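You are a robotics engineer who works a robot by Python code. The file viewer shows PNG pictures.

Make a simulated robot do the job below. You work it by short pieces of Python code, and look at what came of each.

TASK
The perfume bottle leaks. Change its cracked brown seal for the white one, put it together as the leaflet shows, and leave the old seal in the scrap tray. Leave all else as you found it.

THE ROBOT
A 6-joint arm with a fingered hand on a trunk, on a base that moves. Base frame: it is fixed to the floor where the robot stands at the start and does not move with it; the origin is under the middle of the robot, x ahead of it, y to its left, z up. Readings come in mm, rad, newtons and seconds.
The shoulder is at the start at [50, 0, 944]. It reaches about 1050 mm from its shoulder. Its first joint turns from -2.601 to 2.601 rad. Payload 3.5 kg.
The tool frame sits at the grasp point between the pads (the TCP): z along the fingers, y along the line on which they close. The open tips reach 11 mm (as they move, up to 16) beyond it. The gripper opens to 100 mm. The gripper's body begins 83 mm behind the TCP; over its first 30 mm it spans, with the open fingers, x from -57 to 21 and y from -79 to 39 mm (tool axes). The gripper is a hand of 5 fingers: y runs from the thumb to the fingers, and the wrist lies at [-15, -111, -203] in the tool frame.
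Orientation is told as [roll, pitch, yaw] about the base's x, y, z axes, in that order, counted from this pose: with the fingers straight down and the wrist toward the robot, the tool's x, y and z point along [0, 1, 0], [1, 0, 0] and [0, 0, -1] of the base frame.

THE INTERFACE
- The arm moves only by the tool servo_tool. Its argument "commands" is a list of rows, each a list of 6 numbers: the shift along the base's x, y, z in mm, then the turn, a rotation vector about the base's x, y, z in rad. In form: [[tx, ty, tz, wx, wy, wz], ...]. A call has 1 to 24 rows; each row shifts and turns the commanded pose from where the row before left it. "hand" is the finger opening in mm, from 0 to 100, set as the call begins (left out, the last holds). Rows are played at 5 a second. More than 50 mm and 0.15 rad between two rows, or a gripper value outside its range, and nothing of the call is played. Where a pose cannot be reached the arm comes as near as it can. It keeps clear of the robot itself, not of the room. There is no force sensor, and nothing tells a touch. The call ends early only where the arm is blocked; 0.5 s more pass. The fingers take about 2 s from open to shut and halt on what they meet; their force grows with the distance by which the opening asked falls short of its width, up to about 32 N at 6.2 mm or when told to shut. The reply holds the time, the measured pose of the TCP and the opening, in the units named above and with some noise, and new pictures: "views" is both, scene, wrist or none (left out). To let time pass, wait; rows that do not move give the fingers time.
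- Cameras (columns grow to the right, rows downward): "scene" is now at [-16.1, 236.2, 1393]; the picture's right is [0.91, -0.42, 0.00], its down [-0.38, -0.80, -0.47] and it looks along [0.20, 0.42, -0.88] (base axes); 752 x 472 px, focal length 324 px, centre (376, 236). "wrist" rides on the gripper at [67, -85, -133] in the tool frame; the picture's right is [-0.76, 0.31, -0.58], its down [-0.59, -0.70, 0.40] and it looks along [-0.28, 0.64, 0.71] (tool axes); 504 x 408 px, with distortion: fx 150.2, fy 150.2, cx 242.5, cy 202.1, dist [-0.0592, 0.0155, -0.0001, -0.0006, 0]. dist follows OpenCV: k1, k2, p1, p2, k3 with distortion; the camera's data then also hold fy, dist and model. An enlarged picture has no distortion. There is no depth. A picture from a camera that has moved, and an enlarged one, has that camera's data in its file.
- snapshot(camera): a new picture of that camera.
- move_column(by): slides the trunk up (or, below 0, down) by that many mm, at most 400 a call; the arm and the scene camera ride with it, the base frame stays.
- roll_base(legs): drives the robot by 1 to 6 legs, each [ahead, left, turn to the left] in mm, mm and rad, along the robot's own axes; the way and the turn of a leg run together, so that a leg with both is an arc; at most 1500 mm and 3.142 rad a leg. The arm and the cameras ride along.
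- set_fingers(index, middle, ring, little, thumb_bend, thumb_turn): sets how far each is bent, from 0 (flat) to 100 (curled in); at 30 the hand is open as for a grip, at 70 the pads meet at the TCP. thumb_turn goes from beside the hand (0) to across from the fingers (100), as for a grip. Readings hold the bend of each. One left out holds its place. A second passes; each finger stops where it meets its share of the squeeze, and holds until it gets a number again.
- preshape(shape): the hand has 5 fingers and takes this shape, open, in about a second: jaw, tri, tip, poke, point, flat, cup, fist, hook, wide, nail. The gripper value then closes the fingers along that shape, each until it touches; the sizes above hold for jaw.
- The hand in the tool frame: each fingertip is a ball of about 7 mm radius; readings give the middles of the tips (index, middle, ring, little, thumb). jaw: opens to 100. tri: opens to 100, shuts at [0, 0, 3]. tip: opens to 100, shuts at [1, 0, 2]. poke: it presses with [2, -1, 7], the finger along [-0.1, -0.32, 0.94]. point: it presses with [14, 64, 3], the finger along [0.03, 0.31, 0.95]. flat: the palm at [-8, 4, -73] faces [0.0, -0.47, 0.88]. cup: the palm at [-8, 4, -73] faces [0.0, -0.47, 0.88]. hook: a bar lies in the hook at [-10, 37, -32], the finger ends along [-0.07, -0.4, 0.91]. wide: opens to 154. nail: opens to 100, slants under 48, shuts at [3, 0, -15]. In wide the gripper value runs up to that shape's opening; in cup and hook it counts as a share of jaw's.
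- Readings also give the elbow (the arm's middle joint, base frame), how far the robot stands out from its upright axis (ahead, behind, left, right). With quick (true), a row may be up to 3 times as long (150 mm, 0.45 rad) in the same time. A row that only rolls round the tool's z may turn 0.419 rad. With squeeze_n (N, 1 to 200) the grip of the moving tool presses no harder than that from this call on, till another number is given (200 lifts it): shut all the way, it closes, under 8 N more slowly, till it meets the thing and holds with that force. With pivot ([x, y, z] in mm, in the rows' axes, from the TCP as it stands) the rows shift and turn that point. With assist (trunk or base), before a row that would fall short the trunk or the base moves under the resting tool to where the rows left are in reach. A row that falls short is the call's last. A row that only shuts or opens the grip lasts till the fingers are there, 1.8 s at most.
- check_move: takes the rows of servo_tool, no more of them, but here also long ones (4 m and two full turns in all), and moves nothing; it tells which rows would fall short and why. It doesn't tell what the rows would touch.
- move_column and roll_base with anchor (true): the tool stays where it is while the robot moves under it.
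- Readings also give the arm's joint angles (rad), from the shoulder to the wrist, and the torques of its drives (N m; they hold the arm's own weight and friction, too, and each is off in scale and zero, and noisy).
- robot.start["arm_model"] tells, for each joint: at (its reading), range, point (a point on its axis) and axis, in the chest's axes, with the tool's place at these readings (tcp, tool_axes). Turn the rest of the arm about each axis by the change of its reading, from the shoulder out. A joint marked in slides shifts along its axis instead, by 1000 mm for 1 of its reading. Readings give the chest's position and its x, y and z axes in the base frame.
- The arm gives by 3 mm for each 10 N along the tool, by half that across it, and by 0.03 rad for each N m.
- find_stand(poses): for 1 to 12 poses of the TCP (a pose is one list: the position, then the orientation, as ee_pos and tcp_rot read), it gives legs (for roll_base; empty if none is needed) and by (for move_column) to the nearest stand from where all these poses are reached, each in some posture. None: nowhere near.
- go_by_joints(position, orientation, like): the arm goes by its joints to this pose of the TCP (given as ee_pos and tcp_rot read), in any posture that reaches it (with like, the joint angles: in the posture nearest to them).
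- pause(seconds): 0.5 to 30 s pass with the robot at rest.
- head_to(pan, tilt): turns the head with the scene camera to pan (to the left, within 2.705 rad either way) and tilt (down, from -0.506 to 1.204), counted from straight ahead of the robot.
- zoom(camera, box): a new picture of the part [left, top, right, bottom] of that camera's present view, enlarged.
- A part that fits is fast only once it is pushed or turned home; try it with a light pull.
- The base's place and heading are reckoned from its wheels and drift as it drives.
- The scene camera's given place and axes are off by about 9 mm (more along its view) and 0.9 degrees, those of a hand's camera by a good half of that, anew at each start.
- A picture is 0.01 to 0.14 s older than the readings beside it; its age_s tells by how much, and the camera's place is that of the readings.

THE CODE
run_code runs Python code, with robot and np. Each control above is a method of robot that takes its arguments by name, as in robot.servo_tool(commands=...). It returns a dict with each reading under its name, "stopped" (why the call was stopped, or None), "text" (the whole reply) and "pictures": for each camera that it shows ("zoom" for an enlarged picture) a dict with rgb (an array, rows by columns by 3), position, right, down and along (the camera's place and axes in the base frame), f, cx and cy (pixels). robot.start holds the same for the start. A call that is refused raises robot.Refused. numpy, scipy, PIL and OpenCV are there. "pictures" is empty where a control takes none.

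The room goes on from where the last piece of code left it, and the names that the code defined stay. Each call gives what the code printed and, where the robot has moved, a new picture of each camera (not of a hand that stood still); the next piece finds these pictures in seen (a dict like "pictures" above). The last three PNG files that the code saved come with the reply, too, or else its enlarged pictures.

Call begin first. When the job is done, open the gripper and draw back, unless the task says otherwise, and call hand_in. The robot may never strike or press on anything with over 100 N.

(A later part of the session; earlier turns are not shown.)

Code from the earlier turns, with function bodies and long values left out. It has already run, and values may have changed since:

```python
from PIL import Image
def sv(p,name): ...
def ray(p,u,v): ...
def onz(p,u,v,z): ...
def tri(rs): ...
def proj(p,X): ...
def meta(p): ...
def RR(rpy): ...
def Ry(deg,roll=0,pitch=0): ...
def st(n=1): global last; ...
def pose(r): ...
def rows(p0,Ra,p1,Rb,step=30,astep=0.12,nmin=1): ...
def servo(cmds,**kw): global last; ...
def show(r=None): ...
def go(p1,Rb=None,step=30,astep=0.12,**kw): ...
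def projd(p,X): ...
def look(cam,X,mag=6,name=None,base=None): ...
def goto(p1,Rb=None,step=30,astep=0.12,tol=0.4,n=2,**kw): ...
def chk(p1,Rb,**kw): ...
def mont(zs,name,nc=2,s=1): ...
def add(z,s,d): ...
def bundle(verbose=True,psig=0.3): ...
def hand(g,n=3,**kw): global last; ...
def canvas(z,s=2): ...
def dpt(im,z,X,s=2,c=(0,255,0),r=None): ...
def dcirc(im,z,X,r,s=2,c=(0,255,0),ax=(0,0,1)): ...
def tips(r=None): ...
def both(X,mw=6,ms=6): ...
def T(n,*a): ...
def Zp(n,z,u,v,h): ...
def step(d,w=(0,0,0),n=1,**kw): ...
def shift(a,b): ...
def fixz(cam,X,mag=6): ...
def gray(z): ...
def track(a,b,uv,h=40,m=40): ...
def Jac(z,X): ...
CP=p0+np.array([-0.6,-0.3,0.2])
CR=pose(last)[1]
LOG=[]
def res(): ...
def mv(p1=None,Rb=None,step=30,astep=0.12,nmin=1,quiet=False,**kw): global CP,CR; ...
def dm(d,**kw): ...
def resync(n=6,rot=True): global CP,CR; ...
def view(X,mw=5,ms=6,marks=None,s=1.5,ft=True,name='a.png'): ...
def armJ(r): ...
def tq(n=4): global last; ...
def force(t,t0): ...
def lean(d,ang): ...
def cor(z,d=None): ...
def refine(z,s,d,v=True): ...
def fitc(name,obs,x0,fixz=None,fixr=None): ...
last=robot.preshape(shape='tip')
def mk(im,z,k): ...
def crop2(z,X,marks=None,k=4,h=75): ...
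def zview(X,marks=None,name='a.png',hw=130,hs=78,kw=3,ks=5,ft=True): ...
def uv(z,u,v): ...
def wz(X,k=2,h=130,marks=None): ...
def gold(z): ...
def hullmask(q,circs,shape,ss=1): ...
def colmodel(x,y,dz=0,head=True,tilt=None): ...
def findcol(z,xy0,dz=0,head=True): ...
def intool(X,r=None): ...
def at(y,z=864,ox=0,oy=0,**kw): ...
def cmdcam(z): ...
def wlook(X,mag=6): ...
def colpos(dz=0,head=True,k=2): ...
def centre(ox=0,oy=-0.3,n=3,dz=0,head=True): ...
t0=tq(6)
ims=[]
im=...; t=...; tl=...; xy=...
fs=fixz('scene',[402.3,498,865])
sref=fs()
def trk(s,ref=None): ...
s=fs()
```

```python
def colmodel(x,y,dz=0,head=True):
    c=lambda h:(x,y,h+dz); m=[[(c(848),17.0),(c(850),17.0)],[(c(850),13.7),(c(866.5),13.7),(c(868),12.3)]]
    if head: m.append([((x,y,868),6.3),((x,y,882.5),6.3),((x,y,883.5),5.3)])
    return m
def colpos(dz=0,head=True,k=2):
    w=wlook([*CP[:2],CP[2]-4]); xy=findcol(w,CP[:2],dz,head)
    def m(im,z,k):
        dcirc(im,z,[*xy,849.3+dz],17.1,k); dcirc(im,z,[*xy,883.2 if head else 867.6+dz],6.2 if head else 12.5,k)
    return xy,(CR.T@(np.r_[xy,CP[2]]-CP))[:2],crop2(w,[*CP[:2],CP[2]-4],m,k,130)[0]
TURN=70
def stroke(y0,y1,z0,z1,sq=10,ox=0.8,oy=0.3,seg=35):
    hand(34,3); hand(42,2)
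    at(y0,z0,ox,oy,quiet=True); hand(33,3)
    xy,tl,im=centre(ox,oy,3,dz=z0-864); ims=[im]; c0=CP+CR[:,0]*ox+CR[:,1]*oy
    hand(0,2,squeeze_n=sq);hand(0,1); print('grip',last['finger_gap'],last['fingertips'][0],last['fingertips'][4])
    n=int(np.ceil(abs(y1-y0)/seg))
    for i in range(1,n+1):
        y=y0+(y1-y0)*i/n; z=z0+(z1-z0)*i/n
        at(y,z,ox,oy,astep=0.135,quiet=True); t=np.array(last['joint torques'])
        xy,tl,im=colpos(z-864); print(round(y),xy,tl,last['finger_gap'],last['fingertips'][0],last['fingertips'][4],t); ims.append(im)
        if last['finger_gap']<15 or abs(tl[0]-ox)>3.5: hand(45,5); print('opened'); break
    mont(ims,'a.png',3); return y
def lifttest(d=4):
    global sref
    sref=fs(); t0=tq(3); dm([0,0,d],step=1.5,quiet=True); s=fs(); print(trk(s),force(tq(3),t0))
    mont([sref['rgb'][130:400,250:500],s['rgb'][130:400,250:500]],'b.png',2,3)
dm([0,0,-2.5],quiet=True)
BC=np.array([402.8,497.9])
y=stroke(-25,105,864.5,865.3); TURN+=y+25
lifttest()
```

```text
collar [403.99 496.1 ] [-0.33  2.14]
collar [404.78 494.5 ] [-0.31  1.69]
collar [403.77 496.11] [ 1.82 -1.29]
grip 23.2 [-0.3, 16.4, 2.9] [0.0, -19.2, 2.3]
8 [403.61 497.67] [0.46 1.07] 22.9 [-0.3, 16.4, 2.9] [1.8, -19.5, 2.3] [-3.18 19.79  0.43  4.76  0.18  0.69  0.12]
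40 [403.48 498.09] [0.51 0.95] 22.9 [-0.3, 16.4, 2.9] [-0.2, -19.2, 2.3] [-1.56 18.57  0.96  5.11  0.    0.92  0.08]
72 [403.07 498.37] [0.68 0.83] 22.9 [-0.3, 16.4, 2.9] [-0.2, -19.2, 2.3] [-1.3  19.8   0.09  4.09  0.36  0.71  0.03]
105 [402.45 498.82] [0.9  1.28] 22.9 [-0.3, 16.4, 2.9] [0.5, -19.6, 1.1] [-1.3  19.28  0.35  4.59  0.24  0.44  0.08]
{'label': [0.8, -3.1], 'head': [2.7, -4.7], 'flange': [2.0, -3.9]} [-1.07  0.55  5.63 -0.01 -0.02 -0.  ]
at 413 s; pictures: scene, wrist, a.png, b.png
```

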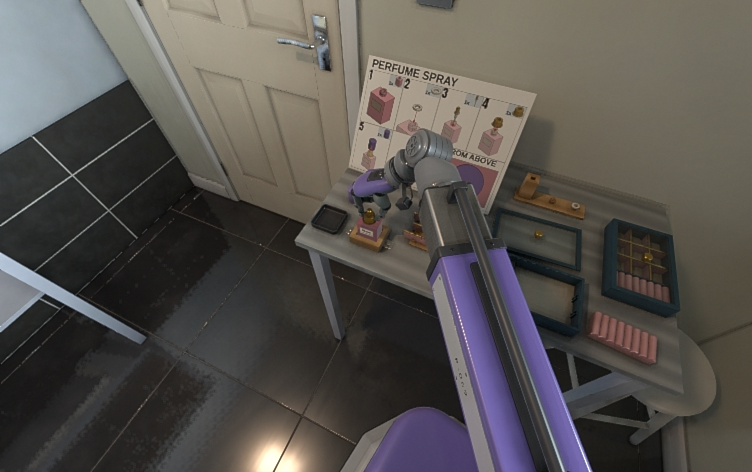

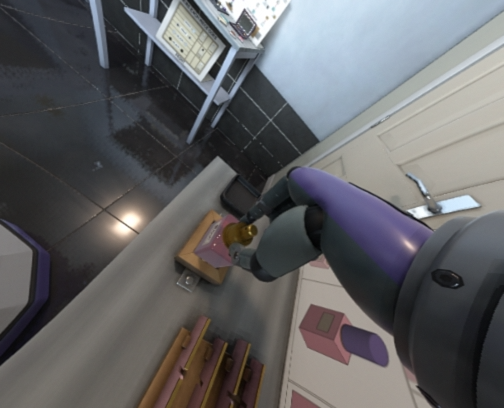

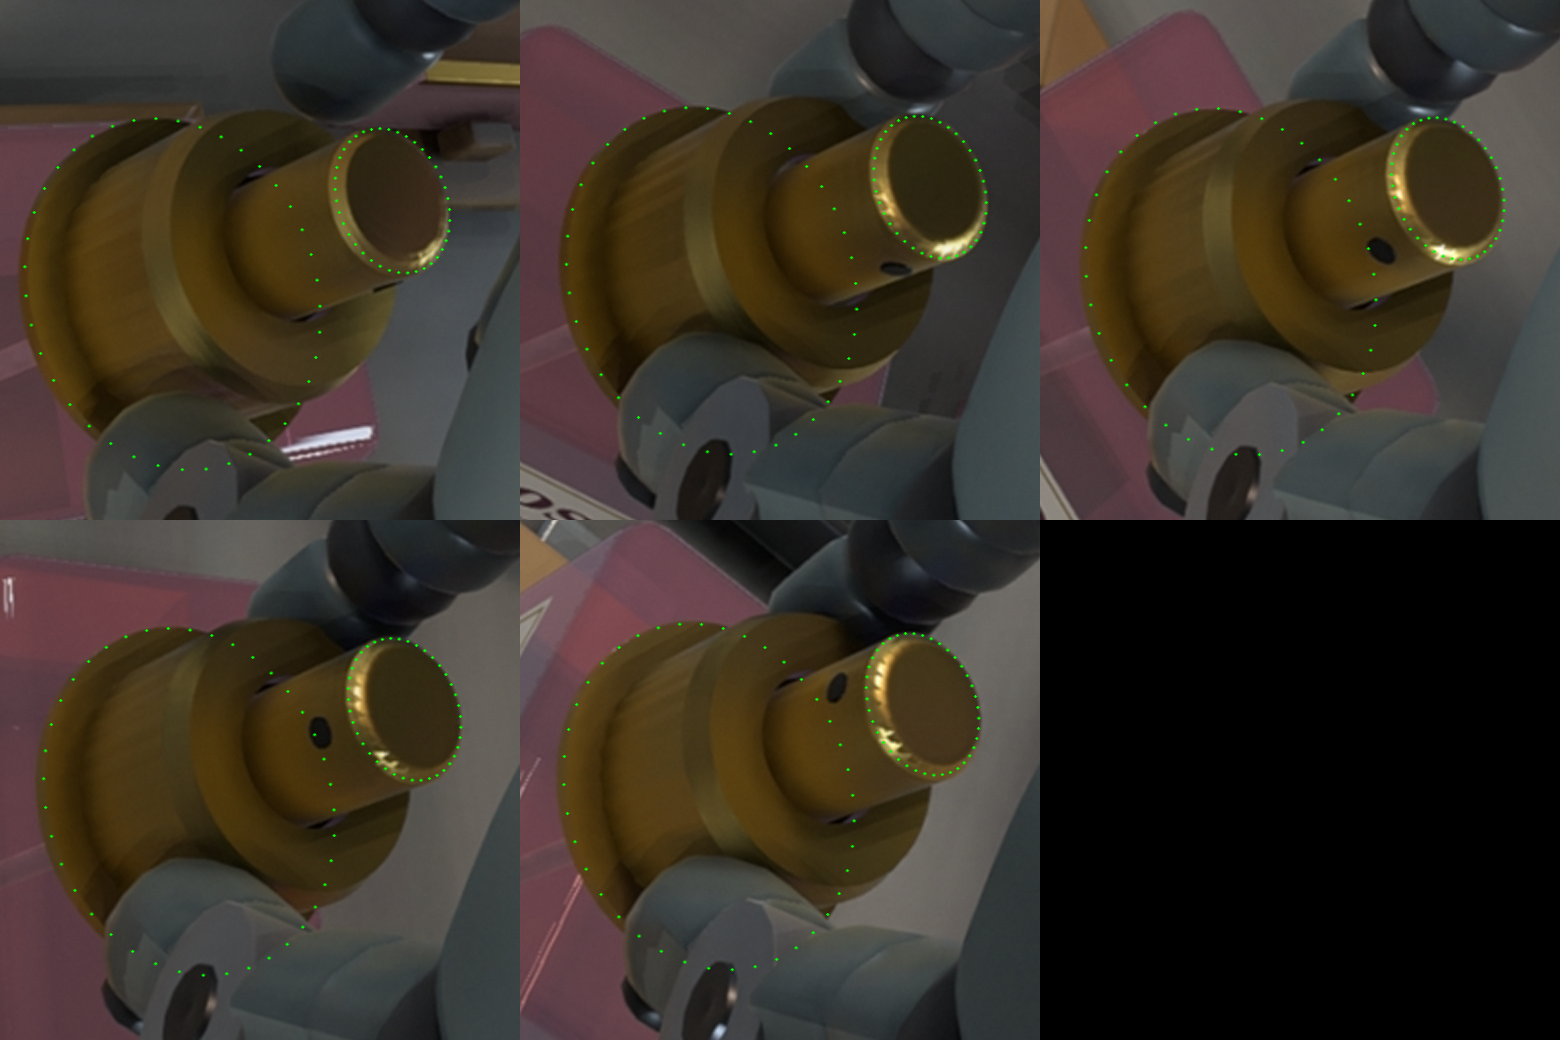

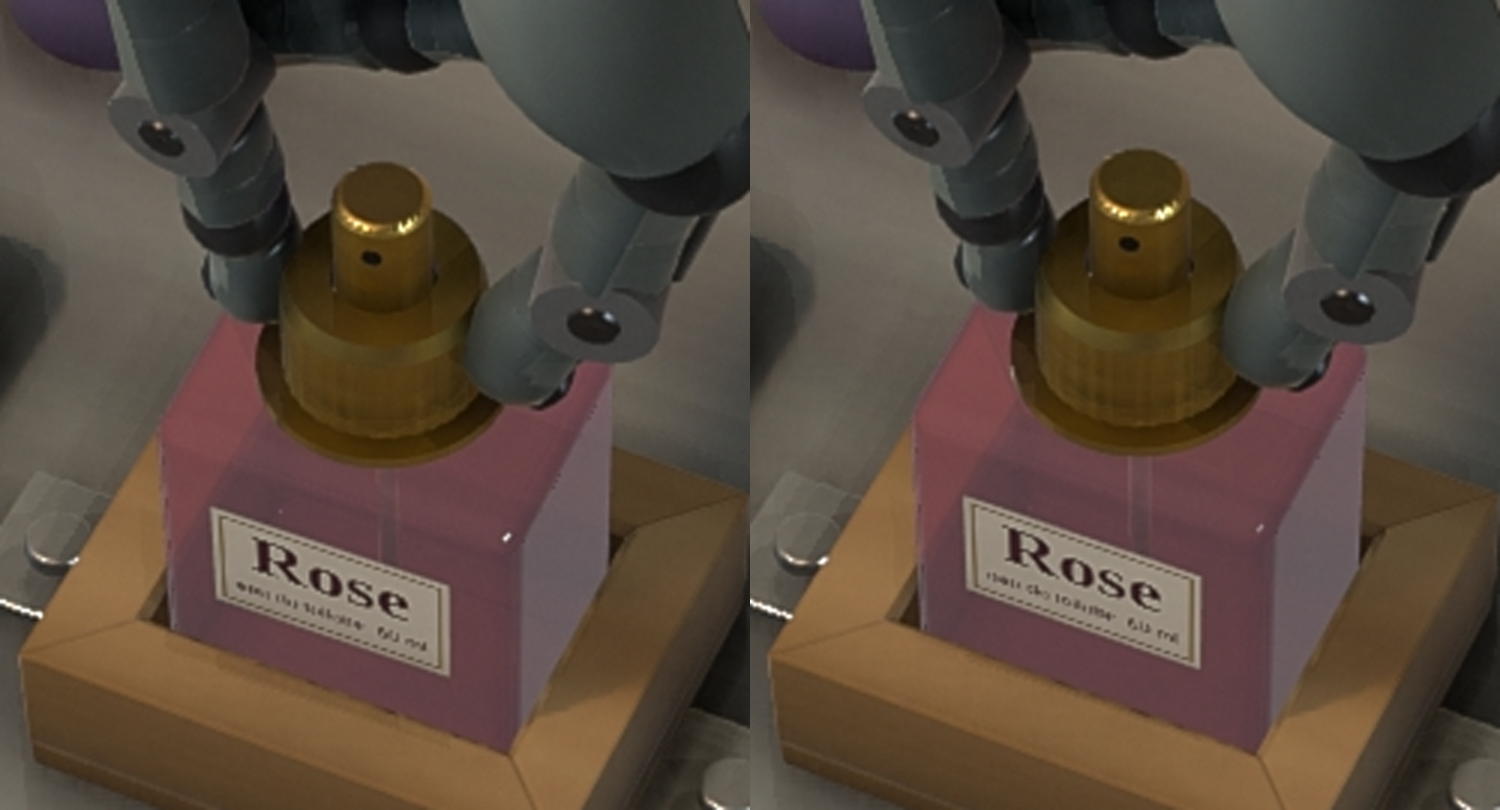

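```python
dm([0,0,-3.3],step=1.5,quiet=True)
y=stroke(-25,105,865.3,866.8); TURN+=y+25
lifttest(3.5)
```

```text
collar [403.99 494.5 ] [-1.78  2.81]
collar [403.38 494.5 ] [ 0.54 -0.25]
collar [404.17 494.51] [1.14 1.02]
grip 21.4 [-0.4, 16.8, 3.1] [0.2, -19.4, 2.3]
8 [403.41 498.07] [0.89 0.92] 22.2 [1.3, 17.1, 4.3] [0.1, -20.4, 3.2] [-2.98 20.58  0.13  5.14 -0.21  0.65  0.14]
40 [403.48 497.89] [0.36 0.82] 22.2 [1.3, 17.1, 4.3] [0.2, -20.3, 2.4] [-1.91 21.13  0.69  4.23  0.12  1.29  0.11]
72 [403.07 498.17] [0.62 0.64] 21.7 [1.3, 17.1, 4.3] [0.9, -20.5, 3.2] [-1.71 21.48  0.22  4.55  0.7   0.99  0.19]
105 [403.05 498.62] [0.37 0.93] 26.4 [-0.5, 17.0, 2.6] [0.9, -20.5, 3.2] [-1.99 24.02  0.88  5.63  1.08  0.48  0.14]
{'label': [-0.1, -4.0], 'head': [0.4, -5.0], 'flange': [-0.5, -4.6]} [-0.15 -0.64  0.98  0.    0.01  0.  ]
at 443 s; pictures: scene, wrist, a.png, b.png
```

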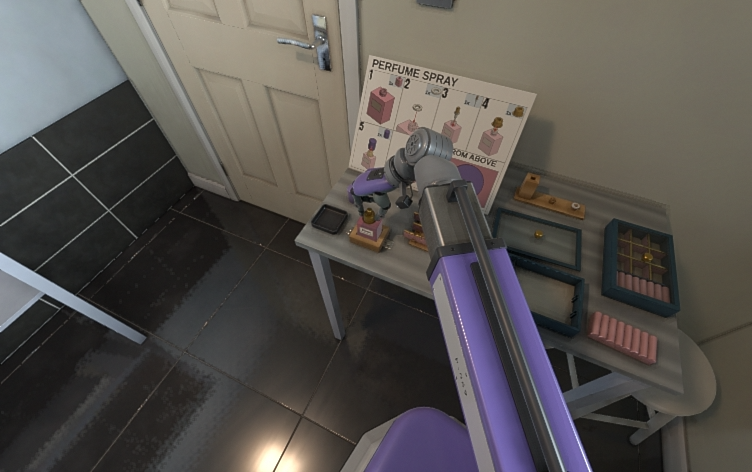

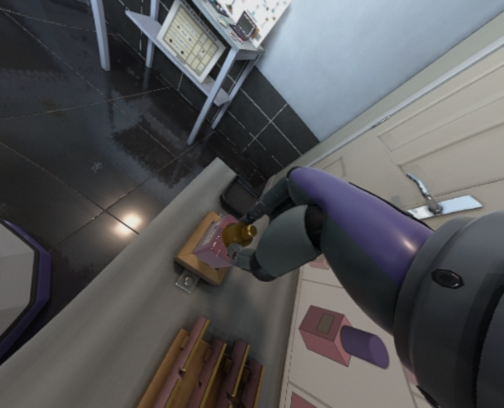

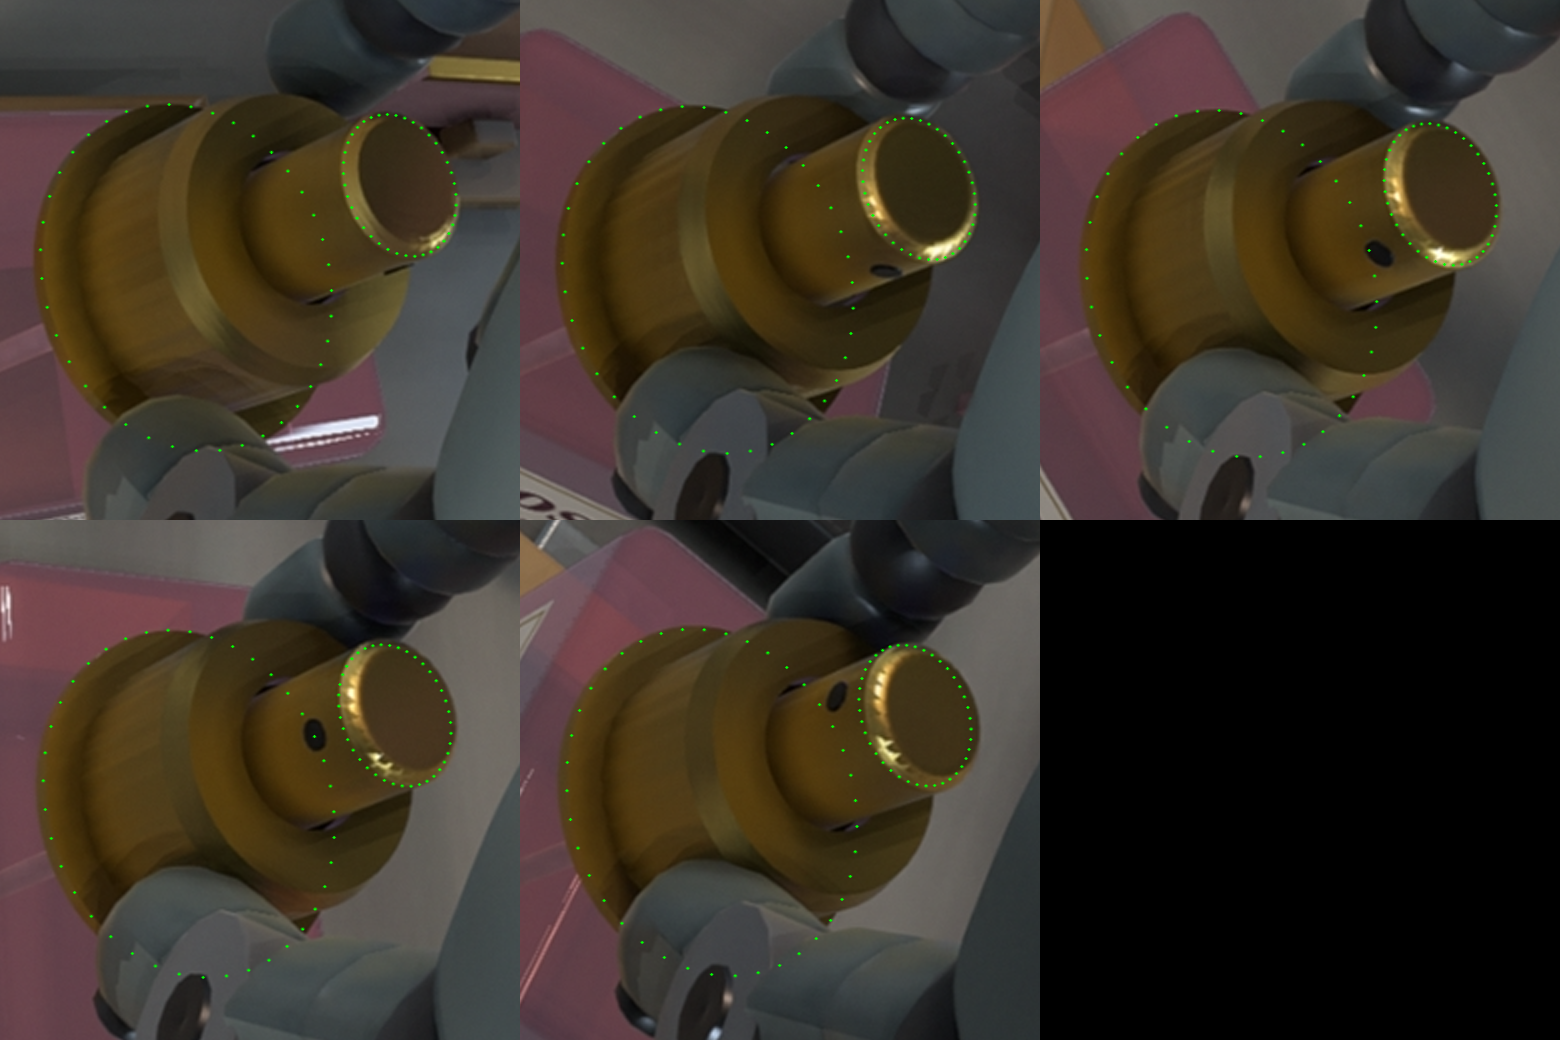

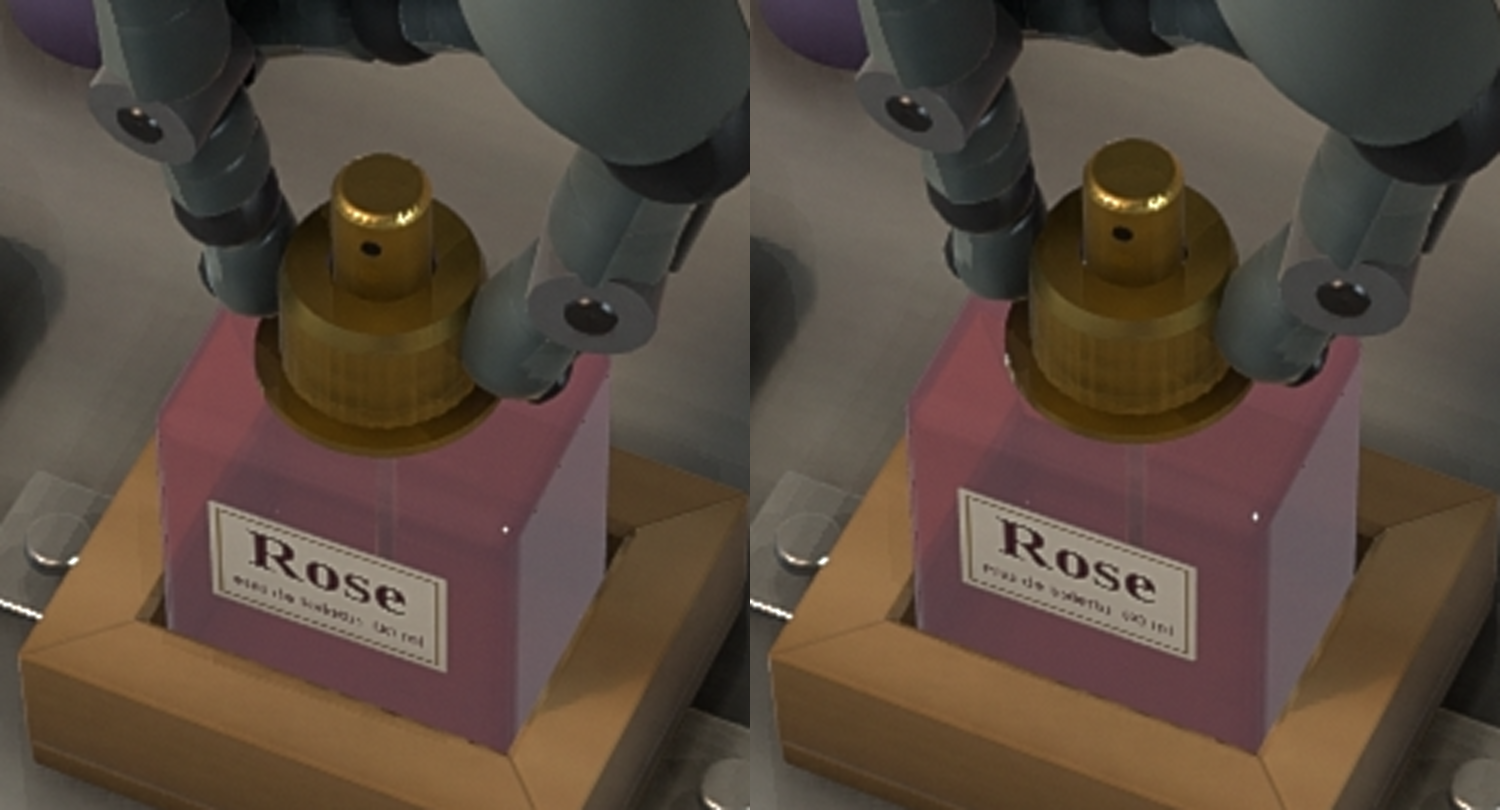

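```python
dm([0,0,-4.2],step=1.5,quiet=True)
y=stroke(-25,105,865.8,866.6); TURN+=y+25
lifttest(3.5)
```

```text
collar [404.59 494.7 ] [-1.34  3.27]
collar [404.98 494.1 ] [0.42 0.91]
collar [403.77 494.91] [ 1.02 -1.14]
grip 25.2 [-0.6, 16.9, 3.4] [0.1, -18.2, 3.5]
8 [403.61 497.87] [0.66 1.1 ] 21.3 [-0.6, 16.9, 3.4] [0.5, -20.8, 3.4] [-3.54 19.41  0.47  3.9   0.21  0.63  0.13]
40 [403.48 497.29] [-0.1   0.43] 20.2 [-0.6, 16.9, 3.4] [0.5, -20.8, 3.4] [-2.53 20.1  -0.16  5.08  0.18  1.23  0.16]
72 [402.67 497.37] [ 0.76 -0.24] 20.6 [0.3, 16.3, 2.1] [0.0, -19.2, 3.0] [-2.37 20.62  0.22  5.13  0.68  1.23  0.14]
105 [403.05 497.82] [0.58 0.16] 19.1 [0.6, 16.4, 2.9] [0.0, -19.2, 3.0] [-1.98 20.05  0.29  4.56  0.81  0.39  0.17]
{'label': [-0.0, -4.0], 'head': [1.0, -6.2], 'flange': [0.9, -5.0]} [-0.22 -0.73  4.52 -0.02 -0.04  0.  ]
at 466 s; pictures: scene, wrist, a.png, b.png
```

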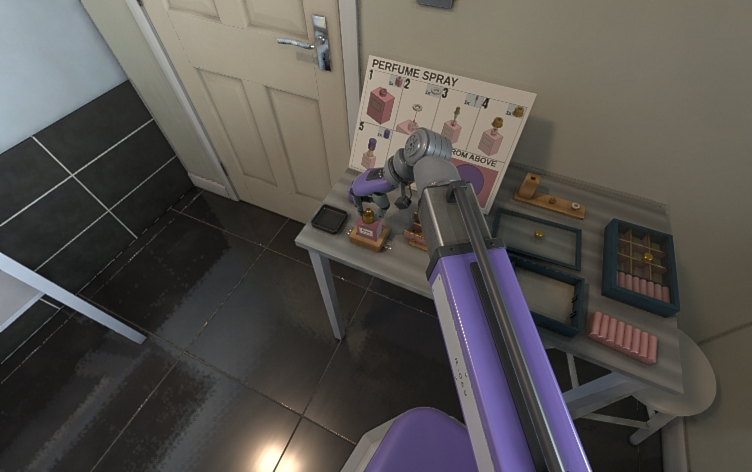

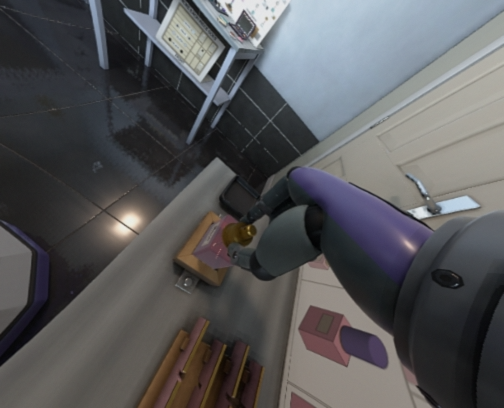

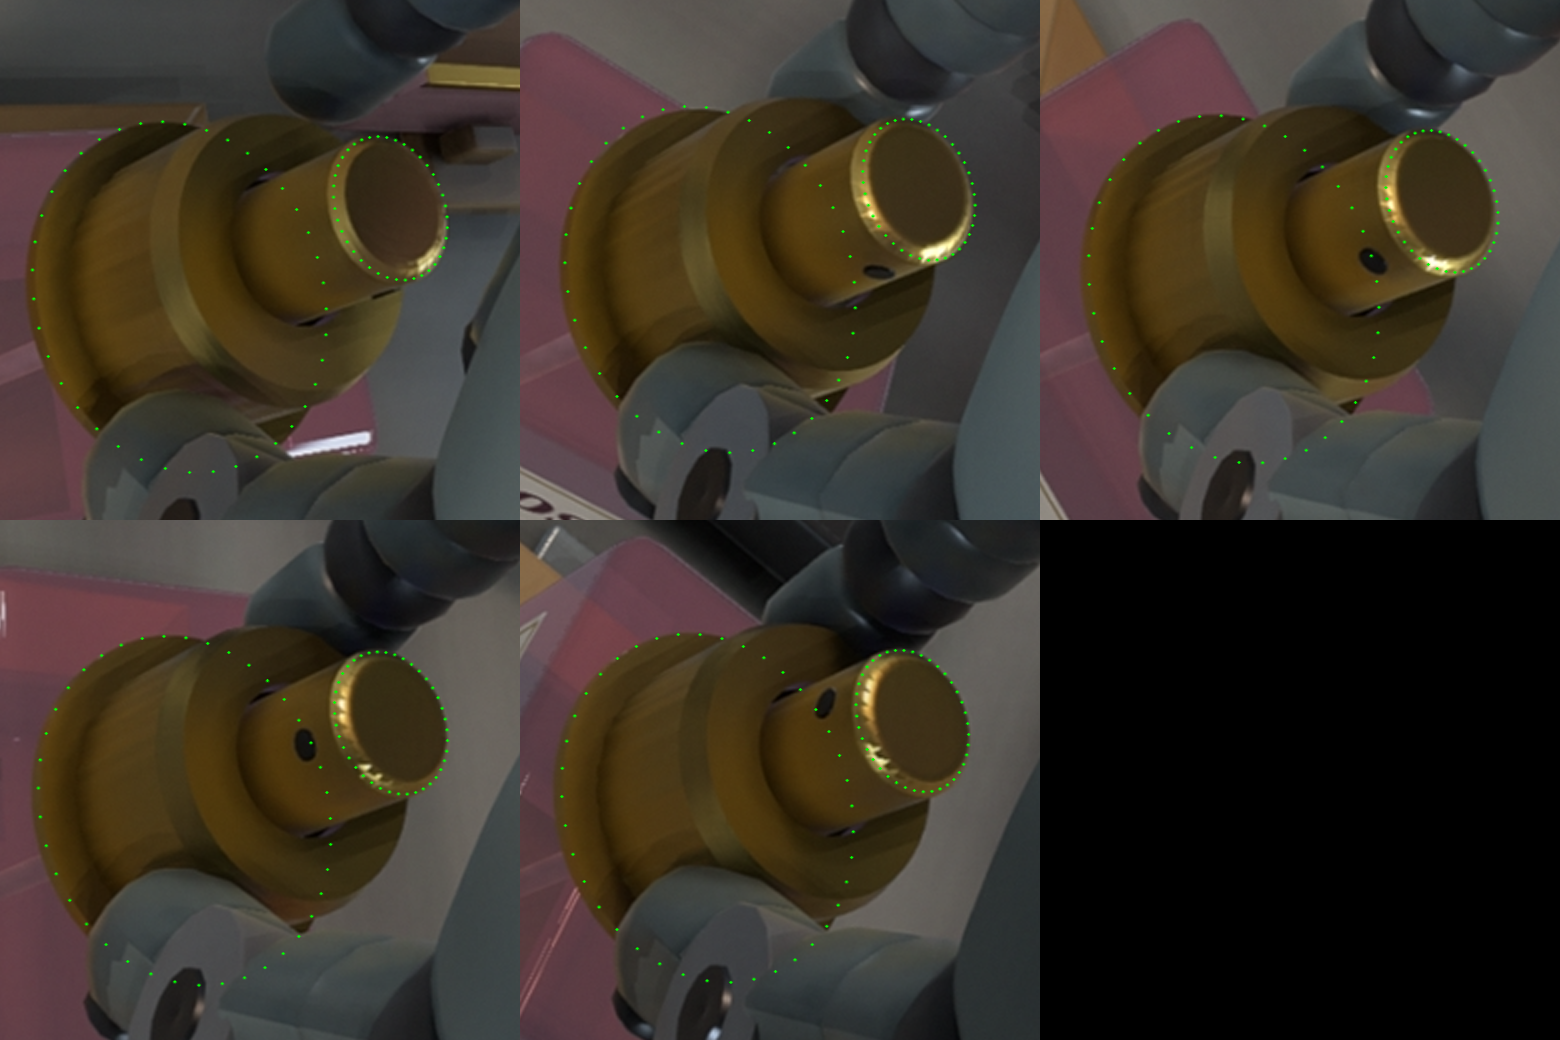

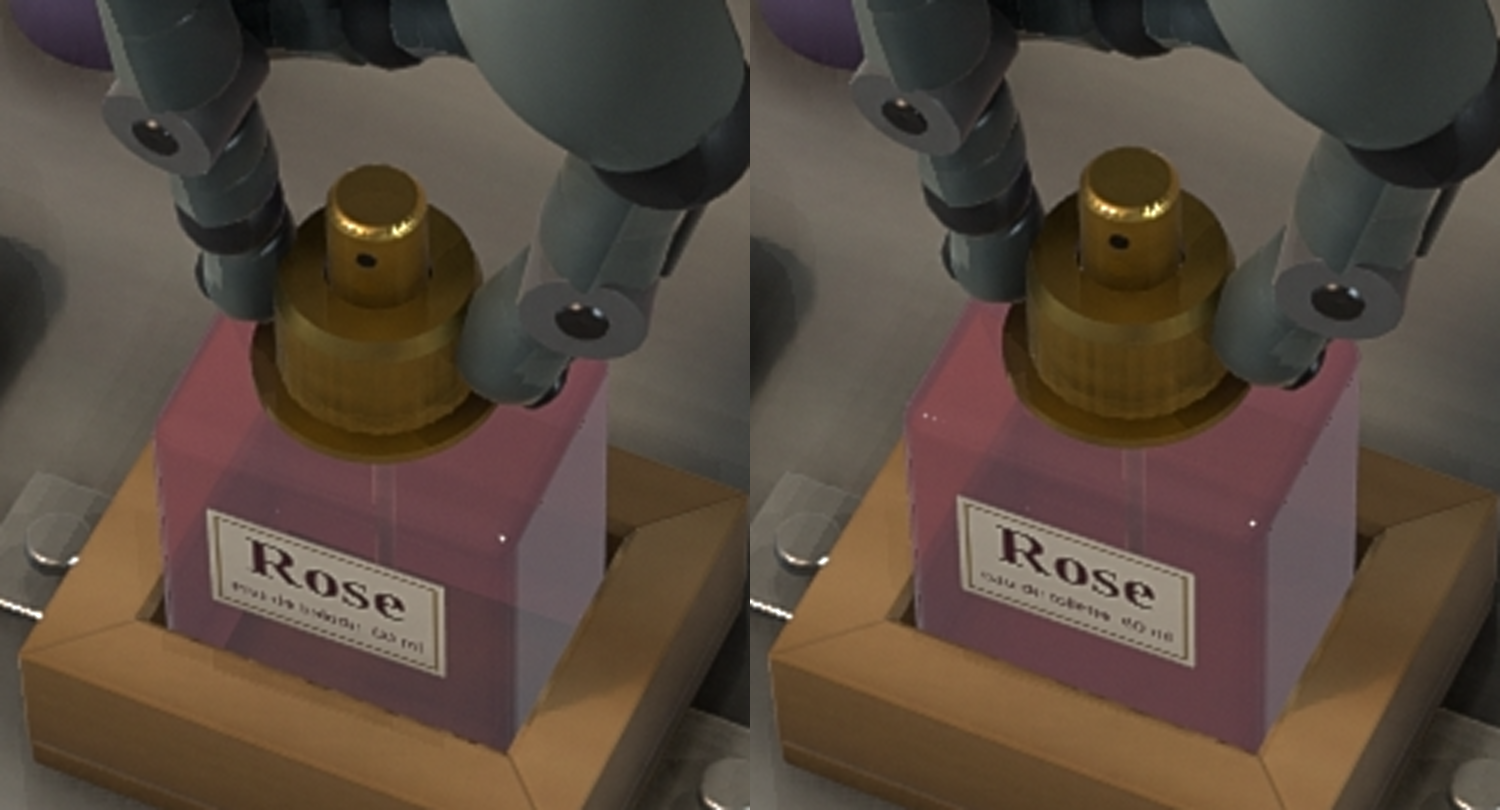

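```python
dm([0,0,-3.5],step=1.5,quiet=True)
y=stroke(-25,105,866.6,867.4); TURN+=y+25
lifttest(3.5)
```

```text
collar [404.39 493.7 ] [-2.33  3.52]
collar [405.18 492.9 ] [0.41 1.35]
collar [404.77 492.71] [0.45 0.01]
grip 22.8 [0.3, 16.2, 2.9] [0.2, -20.0, 2.8]
8 [403.61 497.87] [0.66 1.1 ] 22.7 [0.3, 16.2, 2.9] [1.2, -20.3, 2.9] [-2.9  21.13  0.3   4.87  0.11  0.89  0.1 ]
40 [404.08 497.29] [-0.49  0.89] 21.1 [0.3, 16.2, 2.9] [-1.6, -20.8, 3.7] [-3.29 18.7   0.32  4.01  0.35  0.88  0.14]
72 [403.67 497.77] [-0.07  0.44] 21.1 [1.0, 15.9, 2.6] [0.0, -20.1, 3.0] [-2.95 18.27  0.96  5.48  0.77  0.76  0.13]
105 [403.05 497.82] [0.58 0.16] 21.0 [1.1, 14.9, 3.2] [1.2, -20.7, 2.8] [-2.7  19.34  0.33  5.36  0.93  0.78  0.14]
{'label': [1.0, -2.1], 'head': [2.1, -4.0], 'flange': [2.0, -3.1]} [-0.24 -3.04  6.56 -0.03 -0.06  0.01]
at 495 s; pictures: scene, wrist, a.png, b.png
```

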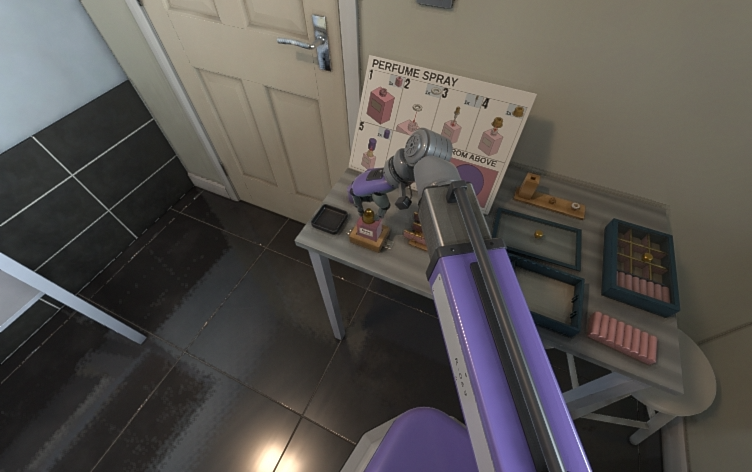

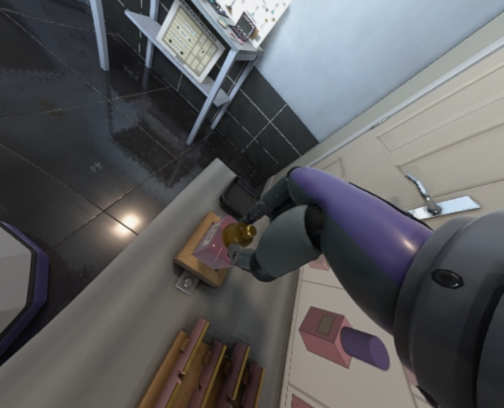

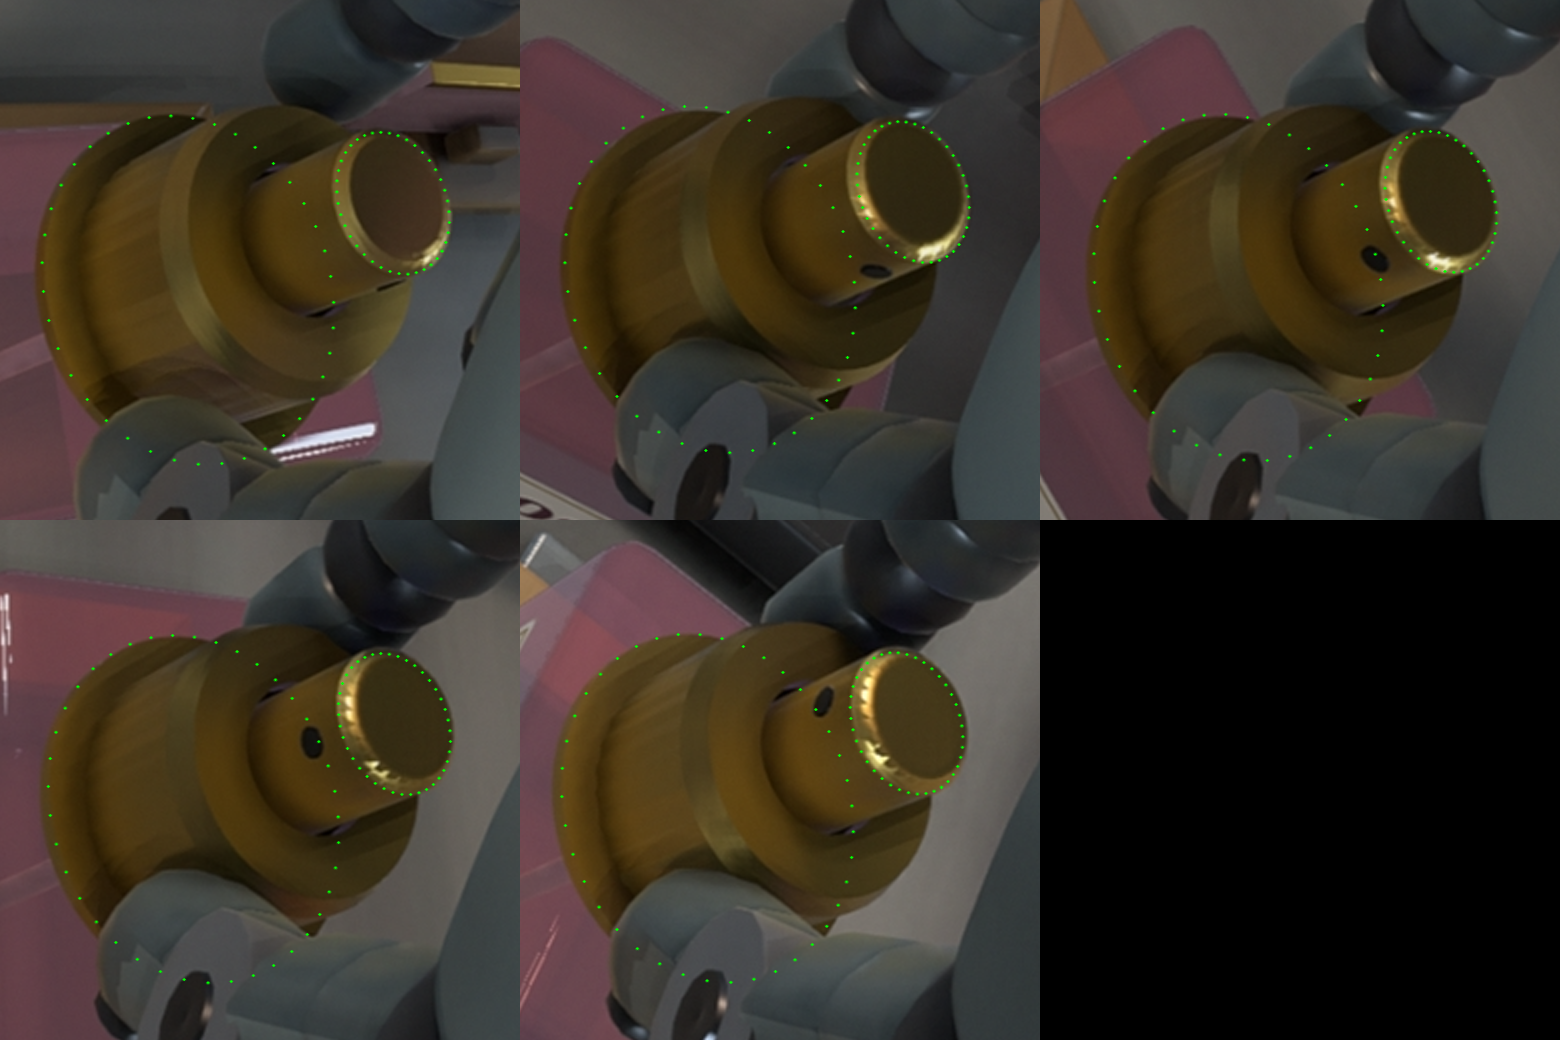

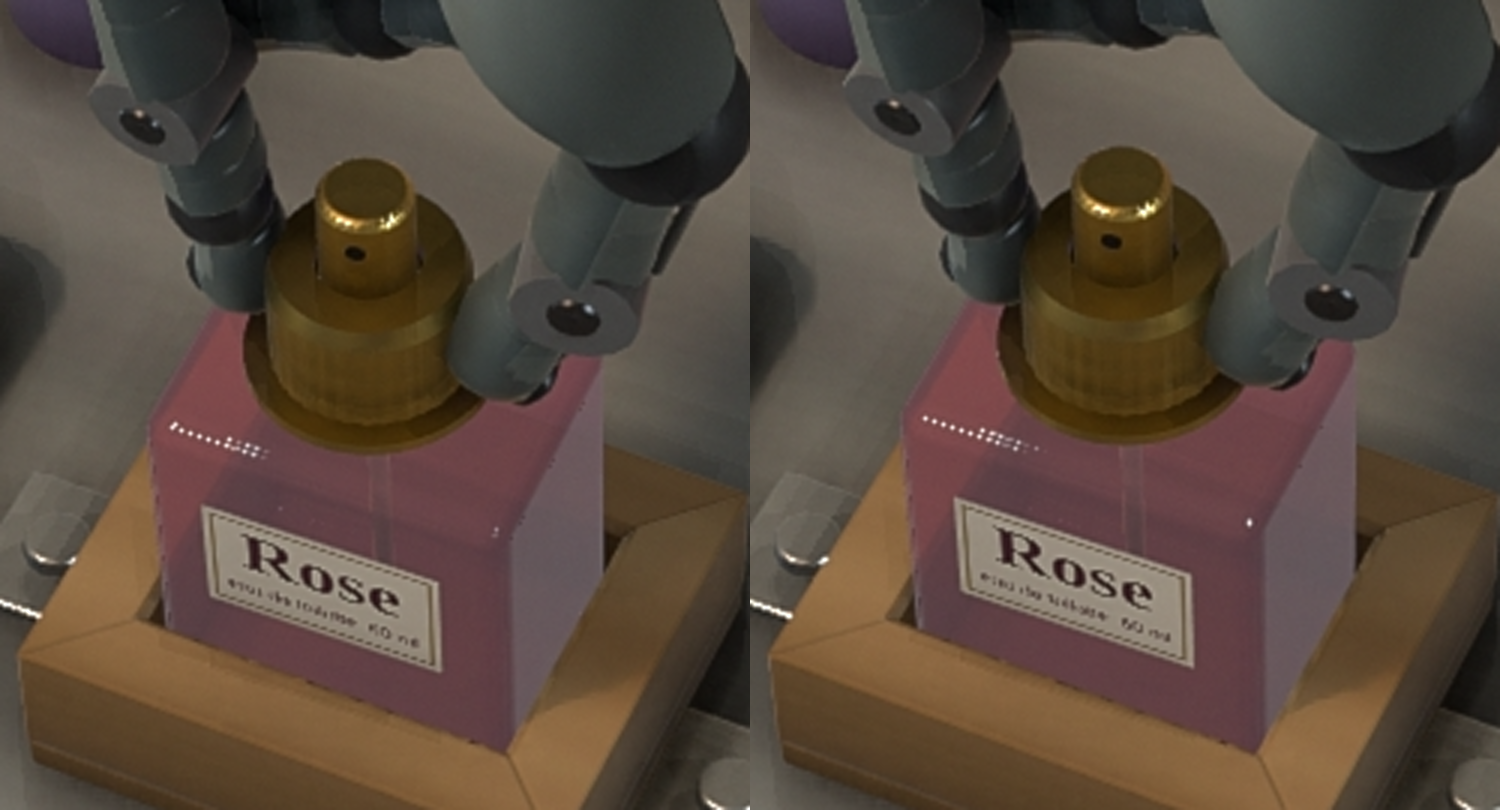

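```python
dm([0,0,-3.5],step=1.5,quiet=True); hand(34,3); hand(44,3); st()
s=look('scene',[402.3,498,865],6); xs=findcol(s,[402,498],3); print('scene',xs)
im=crop2(s,[402.3,498,865],lambda im,z,k:(dcirc(im,z,[*xs,852.3],17.1,k),dcirc(im,z,[*xs,883.2],6.2,k)),4,65)[0]
ims=[im]; WS=[];LOG.clear()
for y in (105,62,20,-25):
    at(y,867,0,0,quiet=True); st(); xy,tl,im=colpos(3); print(y,xy,res()); ims.append(im); WS.append((y,xy))
A=np.array([[1,0,np.cos(np.radians(y-38))] for y,_ in WS]+[[0,1,np.sin(np.radians(y-38))] for y,_ in WS]);b=np.r_[[x[0] for _,x in WS],[x[1] for _,x in WS]]
sol=np.linalg.lstsq(A,b,rcond=None)[0]; print(sol,A@sol-b)
mont(ims,'a.png',3)
```

```text
scene [402.2 498.4]
105 [403.2 496.5] [-1.1   1.9  -0.6   0.08  0.14  0.37]
62 [405.6 495.5] [-1.8   3.1  -2.   -0.19  0.49  0.51]
20 [406.8 493.9] [-2.6   3.2  -2.    0.24  0.33  0.45]
-25 [404.6 492.7] [-1.3   2.9  -0.7  -0.02 -0.31  0.36]
[403.4  494.57   2.43] [ 1.15  0.02 -1.08 -0.09  0.31  0.06 -0.08 -0.3 ]
at 515 s; pictures: scene, wrist, a.png
```

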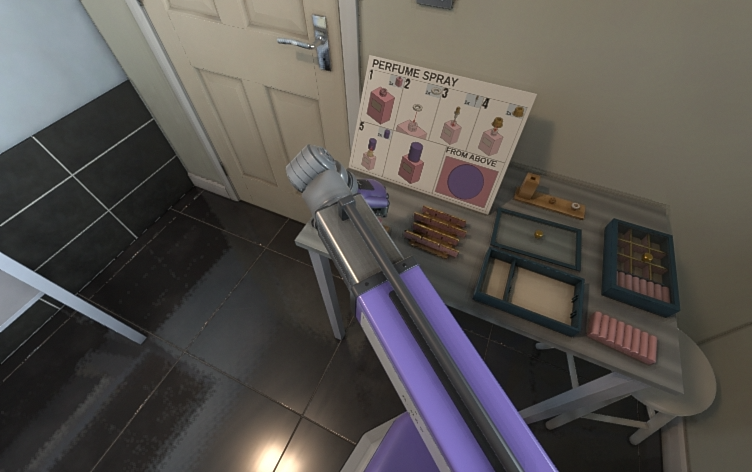

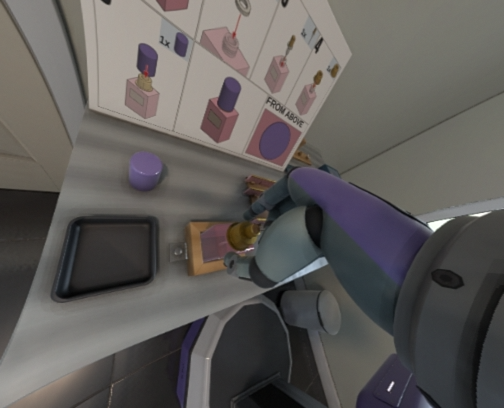

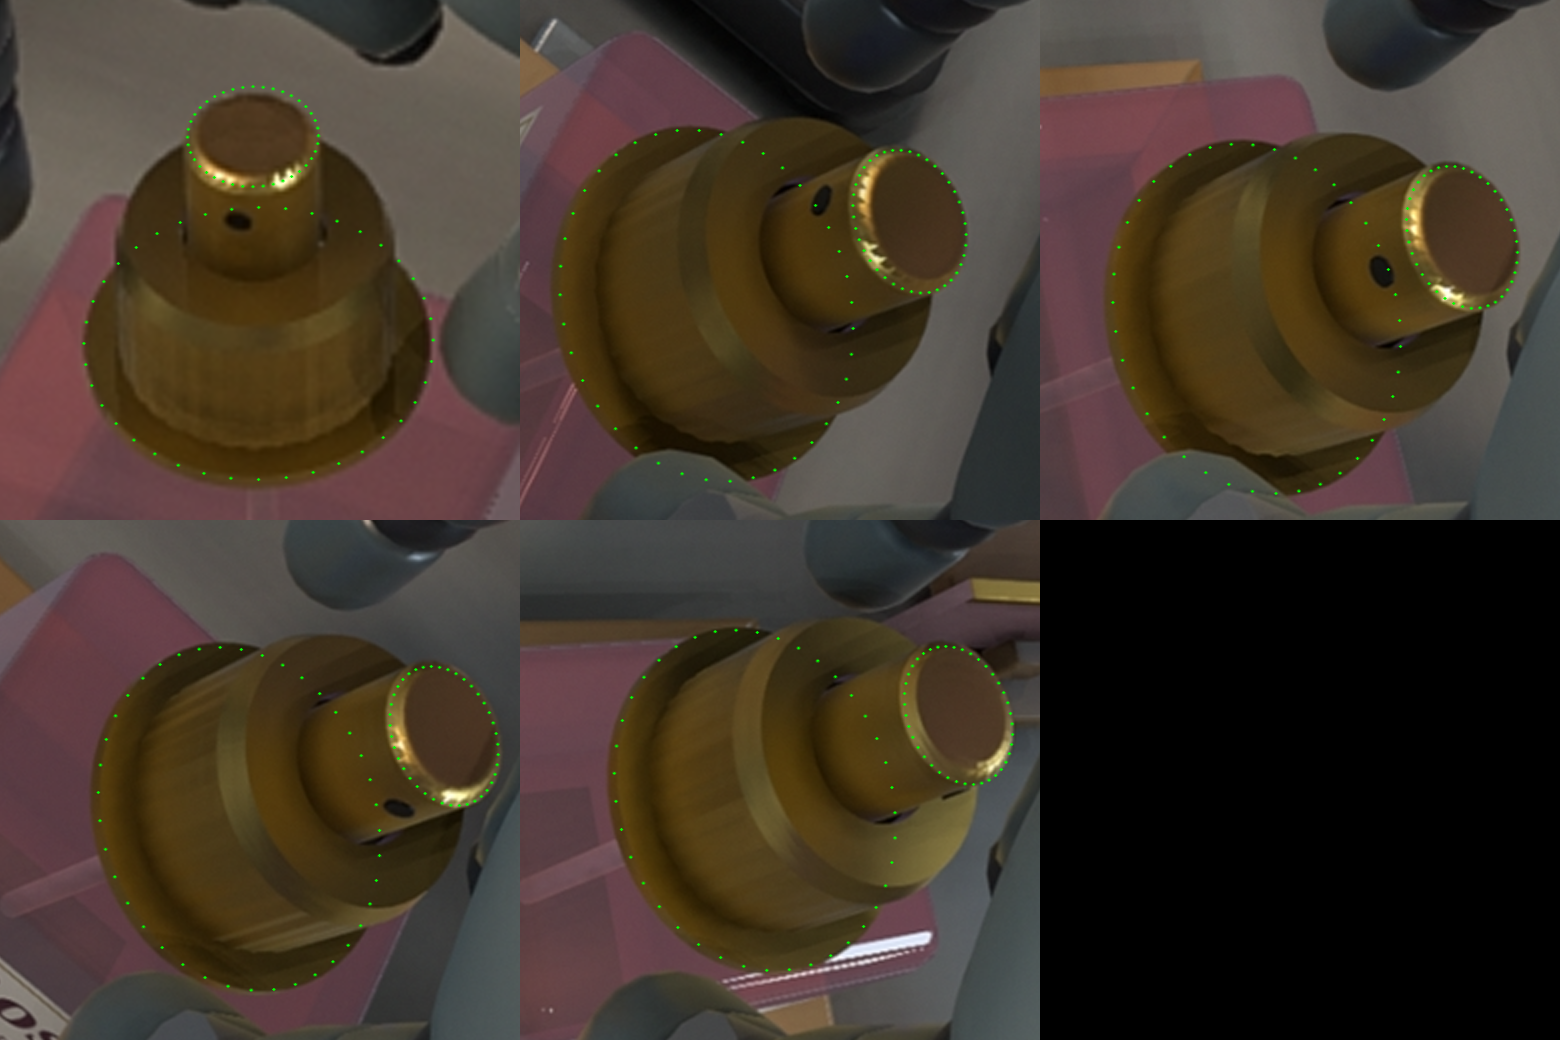

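```python
resync()
def sync(n=6,a=2.0):
    # small wiggles in free air redraw the reading noise
    p=CP.copy(); LOG.clear()
    for i in range(n): mv(p+[0,0,a if i%2==0 else 0],quiet=True)
    resync(n)
BC=np.array([402.0,497.8])
y=stroke(-25,105,867.4,868.2); TURN+=y+25; print(res())
lifttest(3.5)
```

```text
resync [-1.7   2.6  -1.08  0.07  0.2   0.35]
collar [402.99 496.  ] [-0.41  1.96]
collar [402.78 495.4 ] [0.17 0.36]
collar [402.97 495.41] [0.88 0.47]
grip 19.8 [0.2, 16.3, 3.1] [0.1, -20.9, 2.4]
8 [403.21 497.97] [0.81 1.52] 22.2 [-0.3, 16.8, 4.4] [0.2, -19.6, 2.5] [-2.44 21.81  0.73  4.57 -0.22  0.85  0.14]
40 [402.28 497.79] [0.61 0.51] 20.8 [-0.5, 16.9, 3.2] [0.2, -19.6, 2.5] [-2.8  21.29  0.55  4.06  0.22  0.96  0.03]
72 [402.27 498.07] [0.62 0.64] 20.9 [0.2, 16.2, 2.5] [0.2, -19.6, 2.5] [-2.42 20.23  0.88  3.33  0.56  0.81  0.06]
105 [401.85 498.72] [0.71 1.22] 20.9 [0.6, 17.8, 4.5] [0.2, -19.6, 2.5] [-1.33 21.16  0.52  4.46  0.57  0.42  0.07]
[-0.05  1.58 -1.1   0.    0.    0.25]
{'label': [0.1, -2.0], 'head': [0.9, -1.7], 'flange': [0.2, -1.9]} [-0.7   0.6   2.77  0.02 -0.03  0.03]
at 537 s; pictures: scene, wrist, a.png, b.png
```

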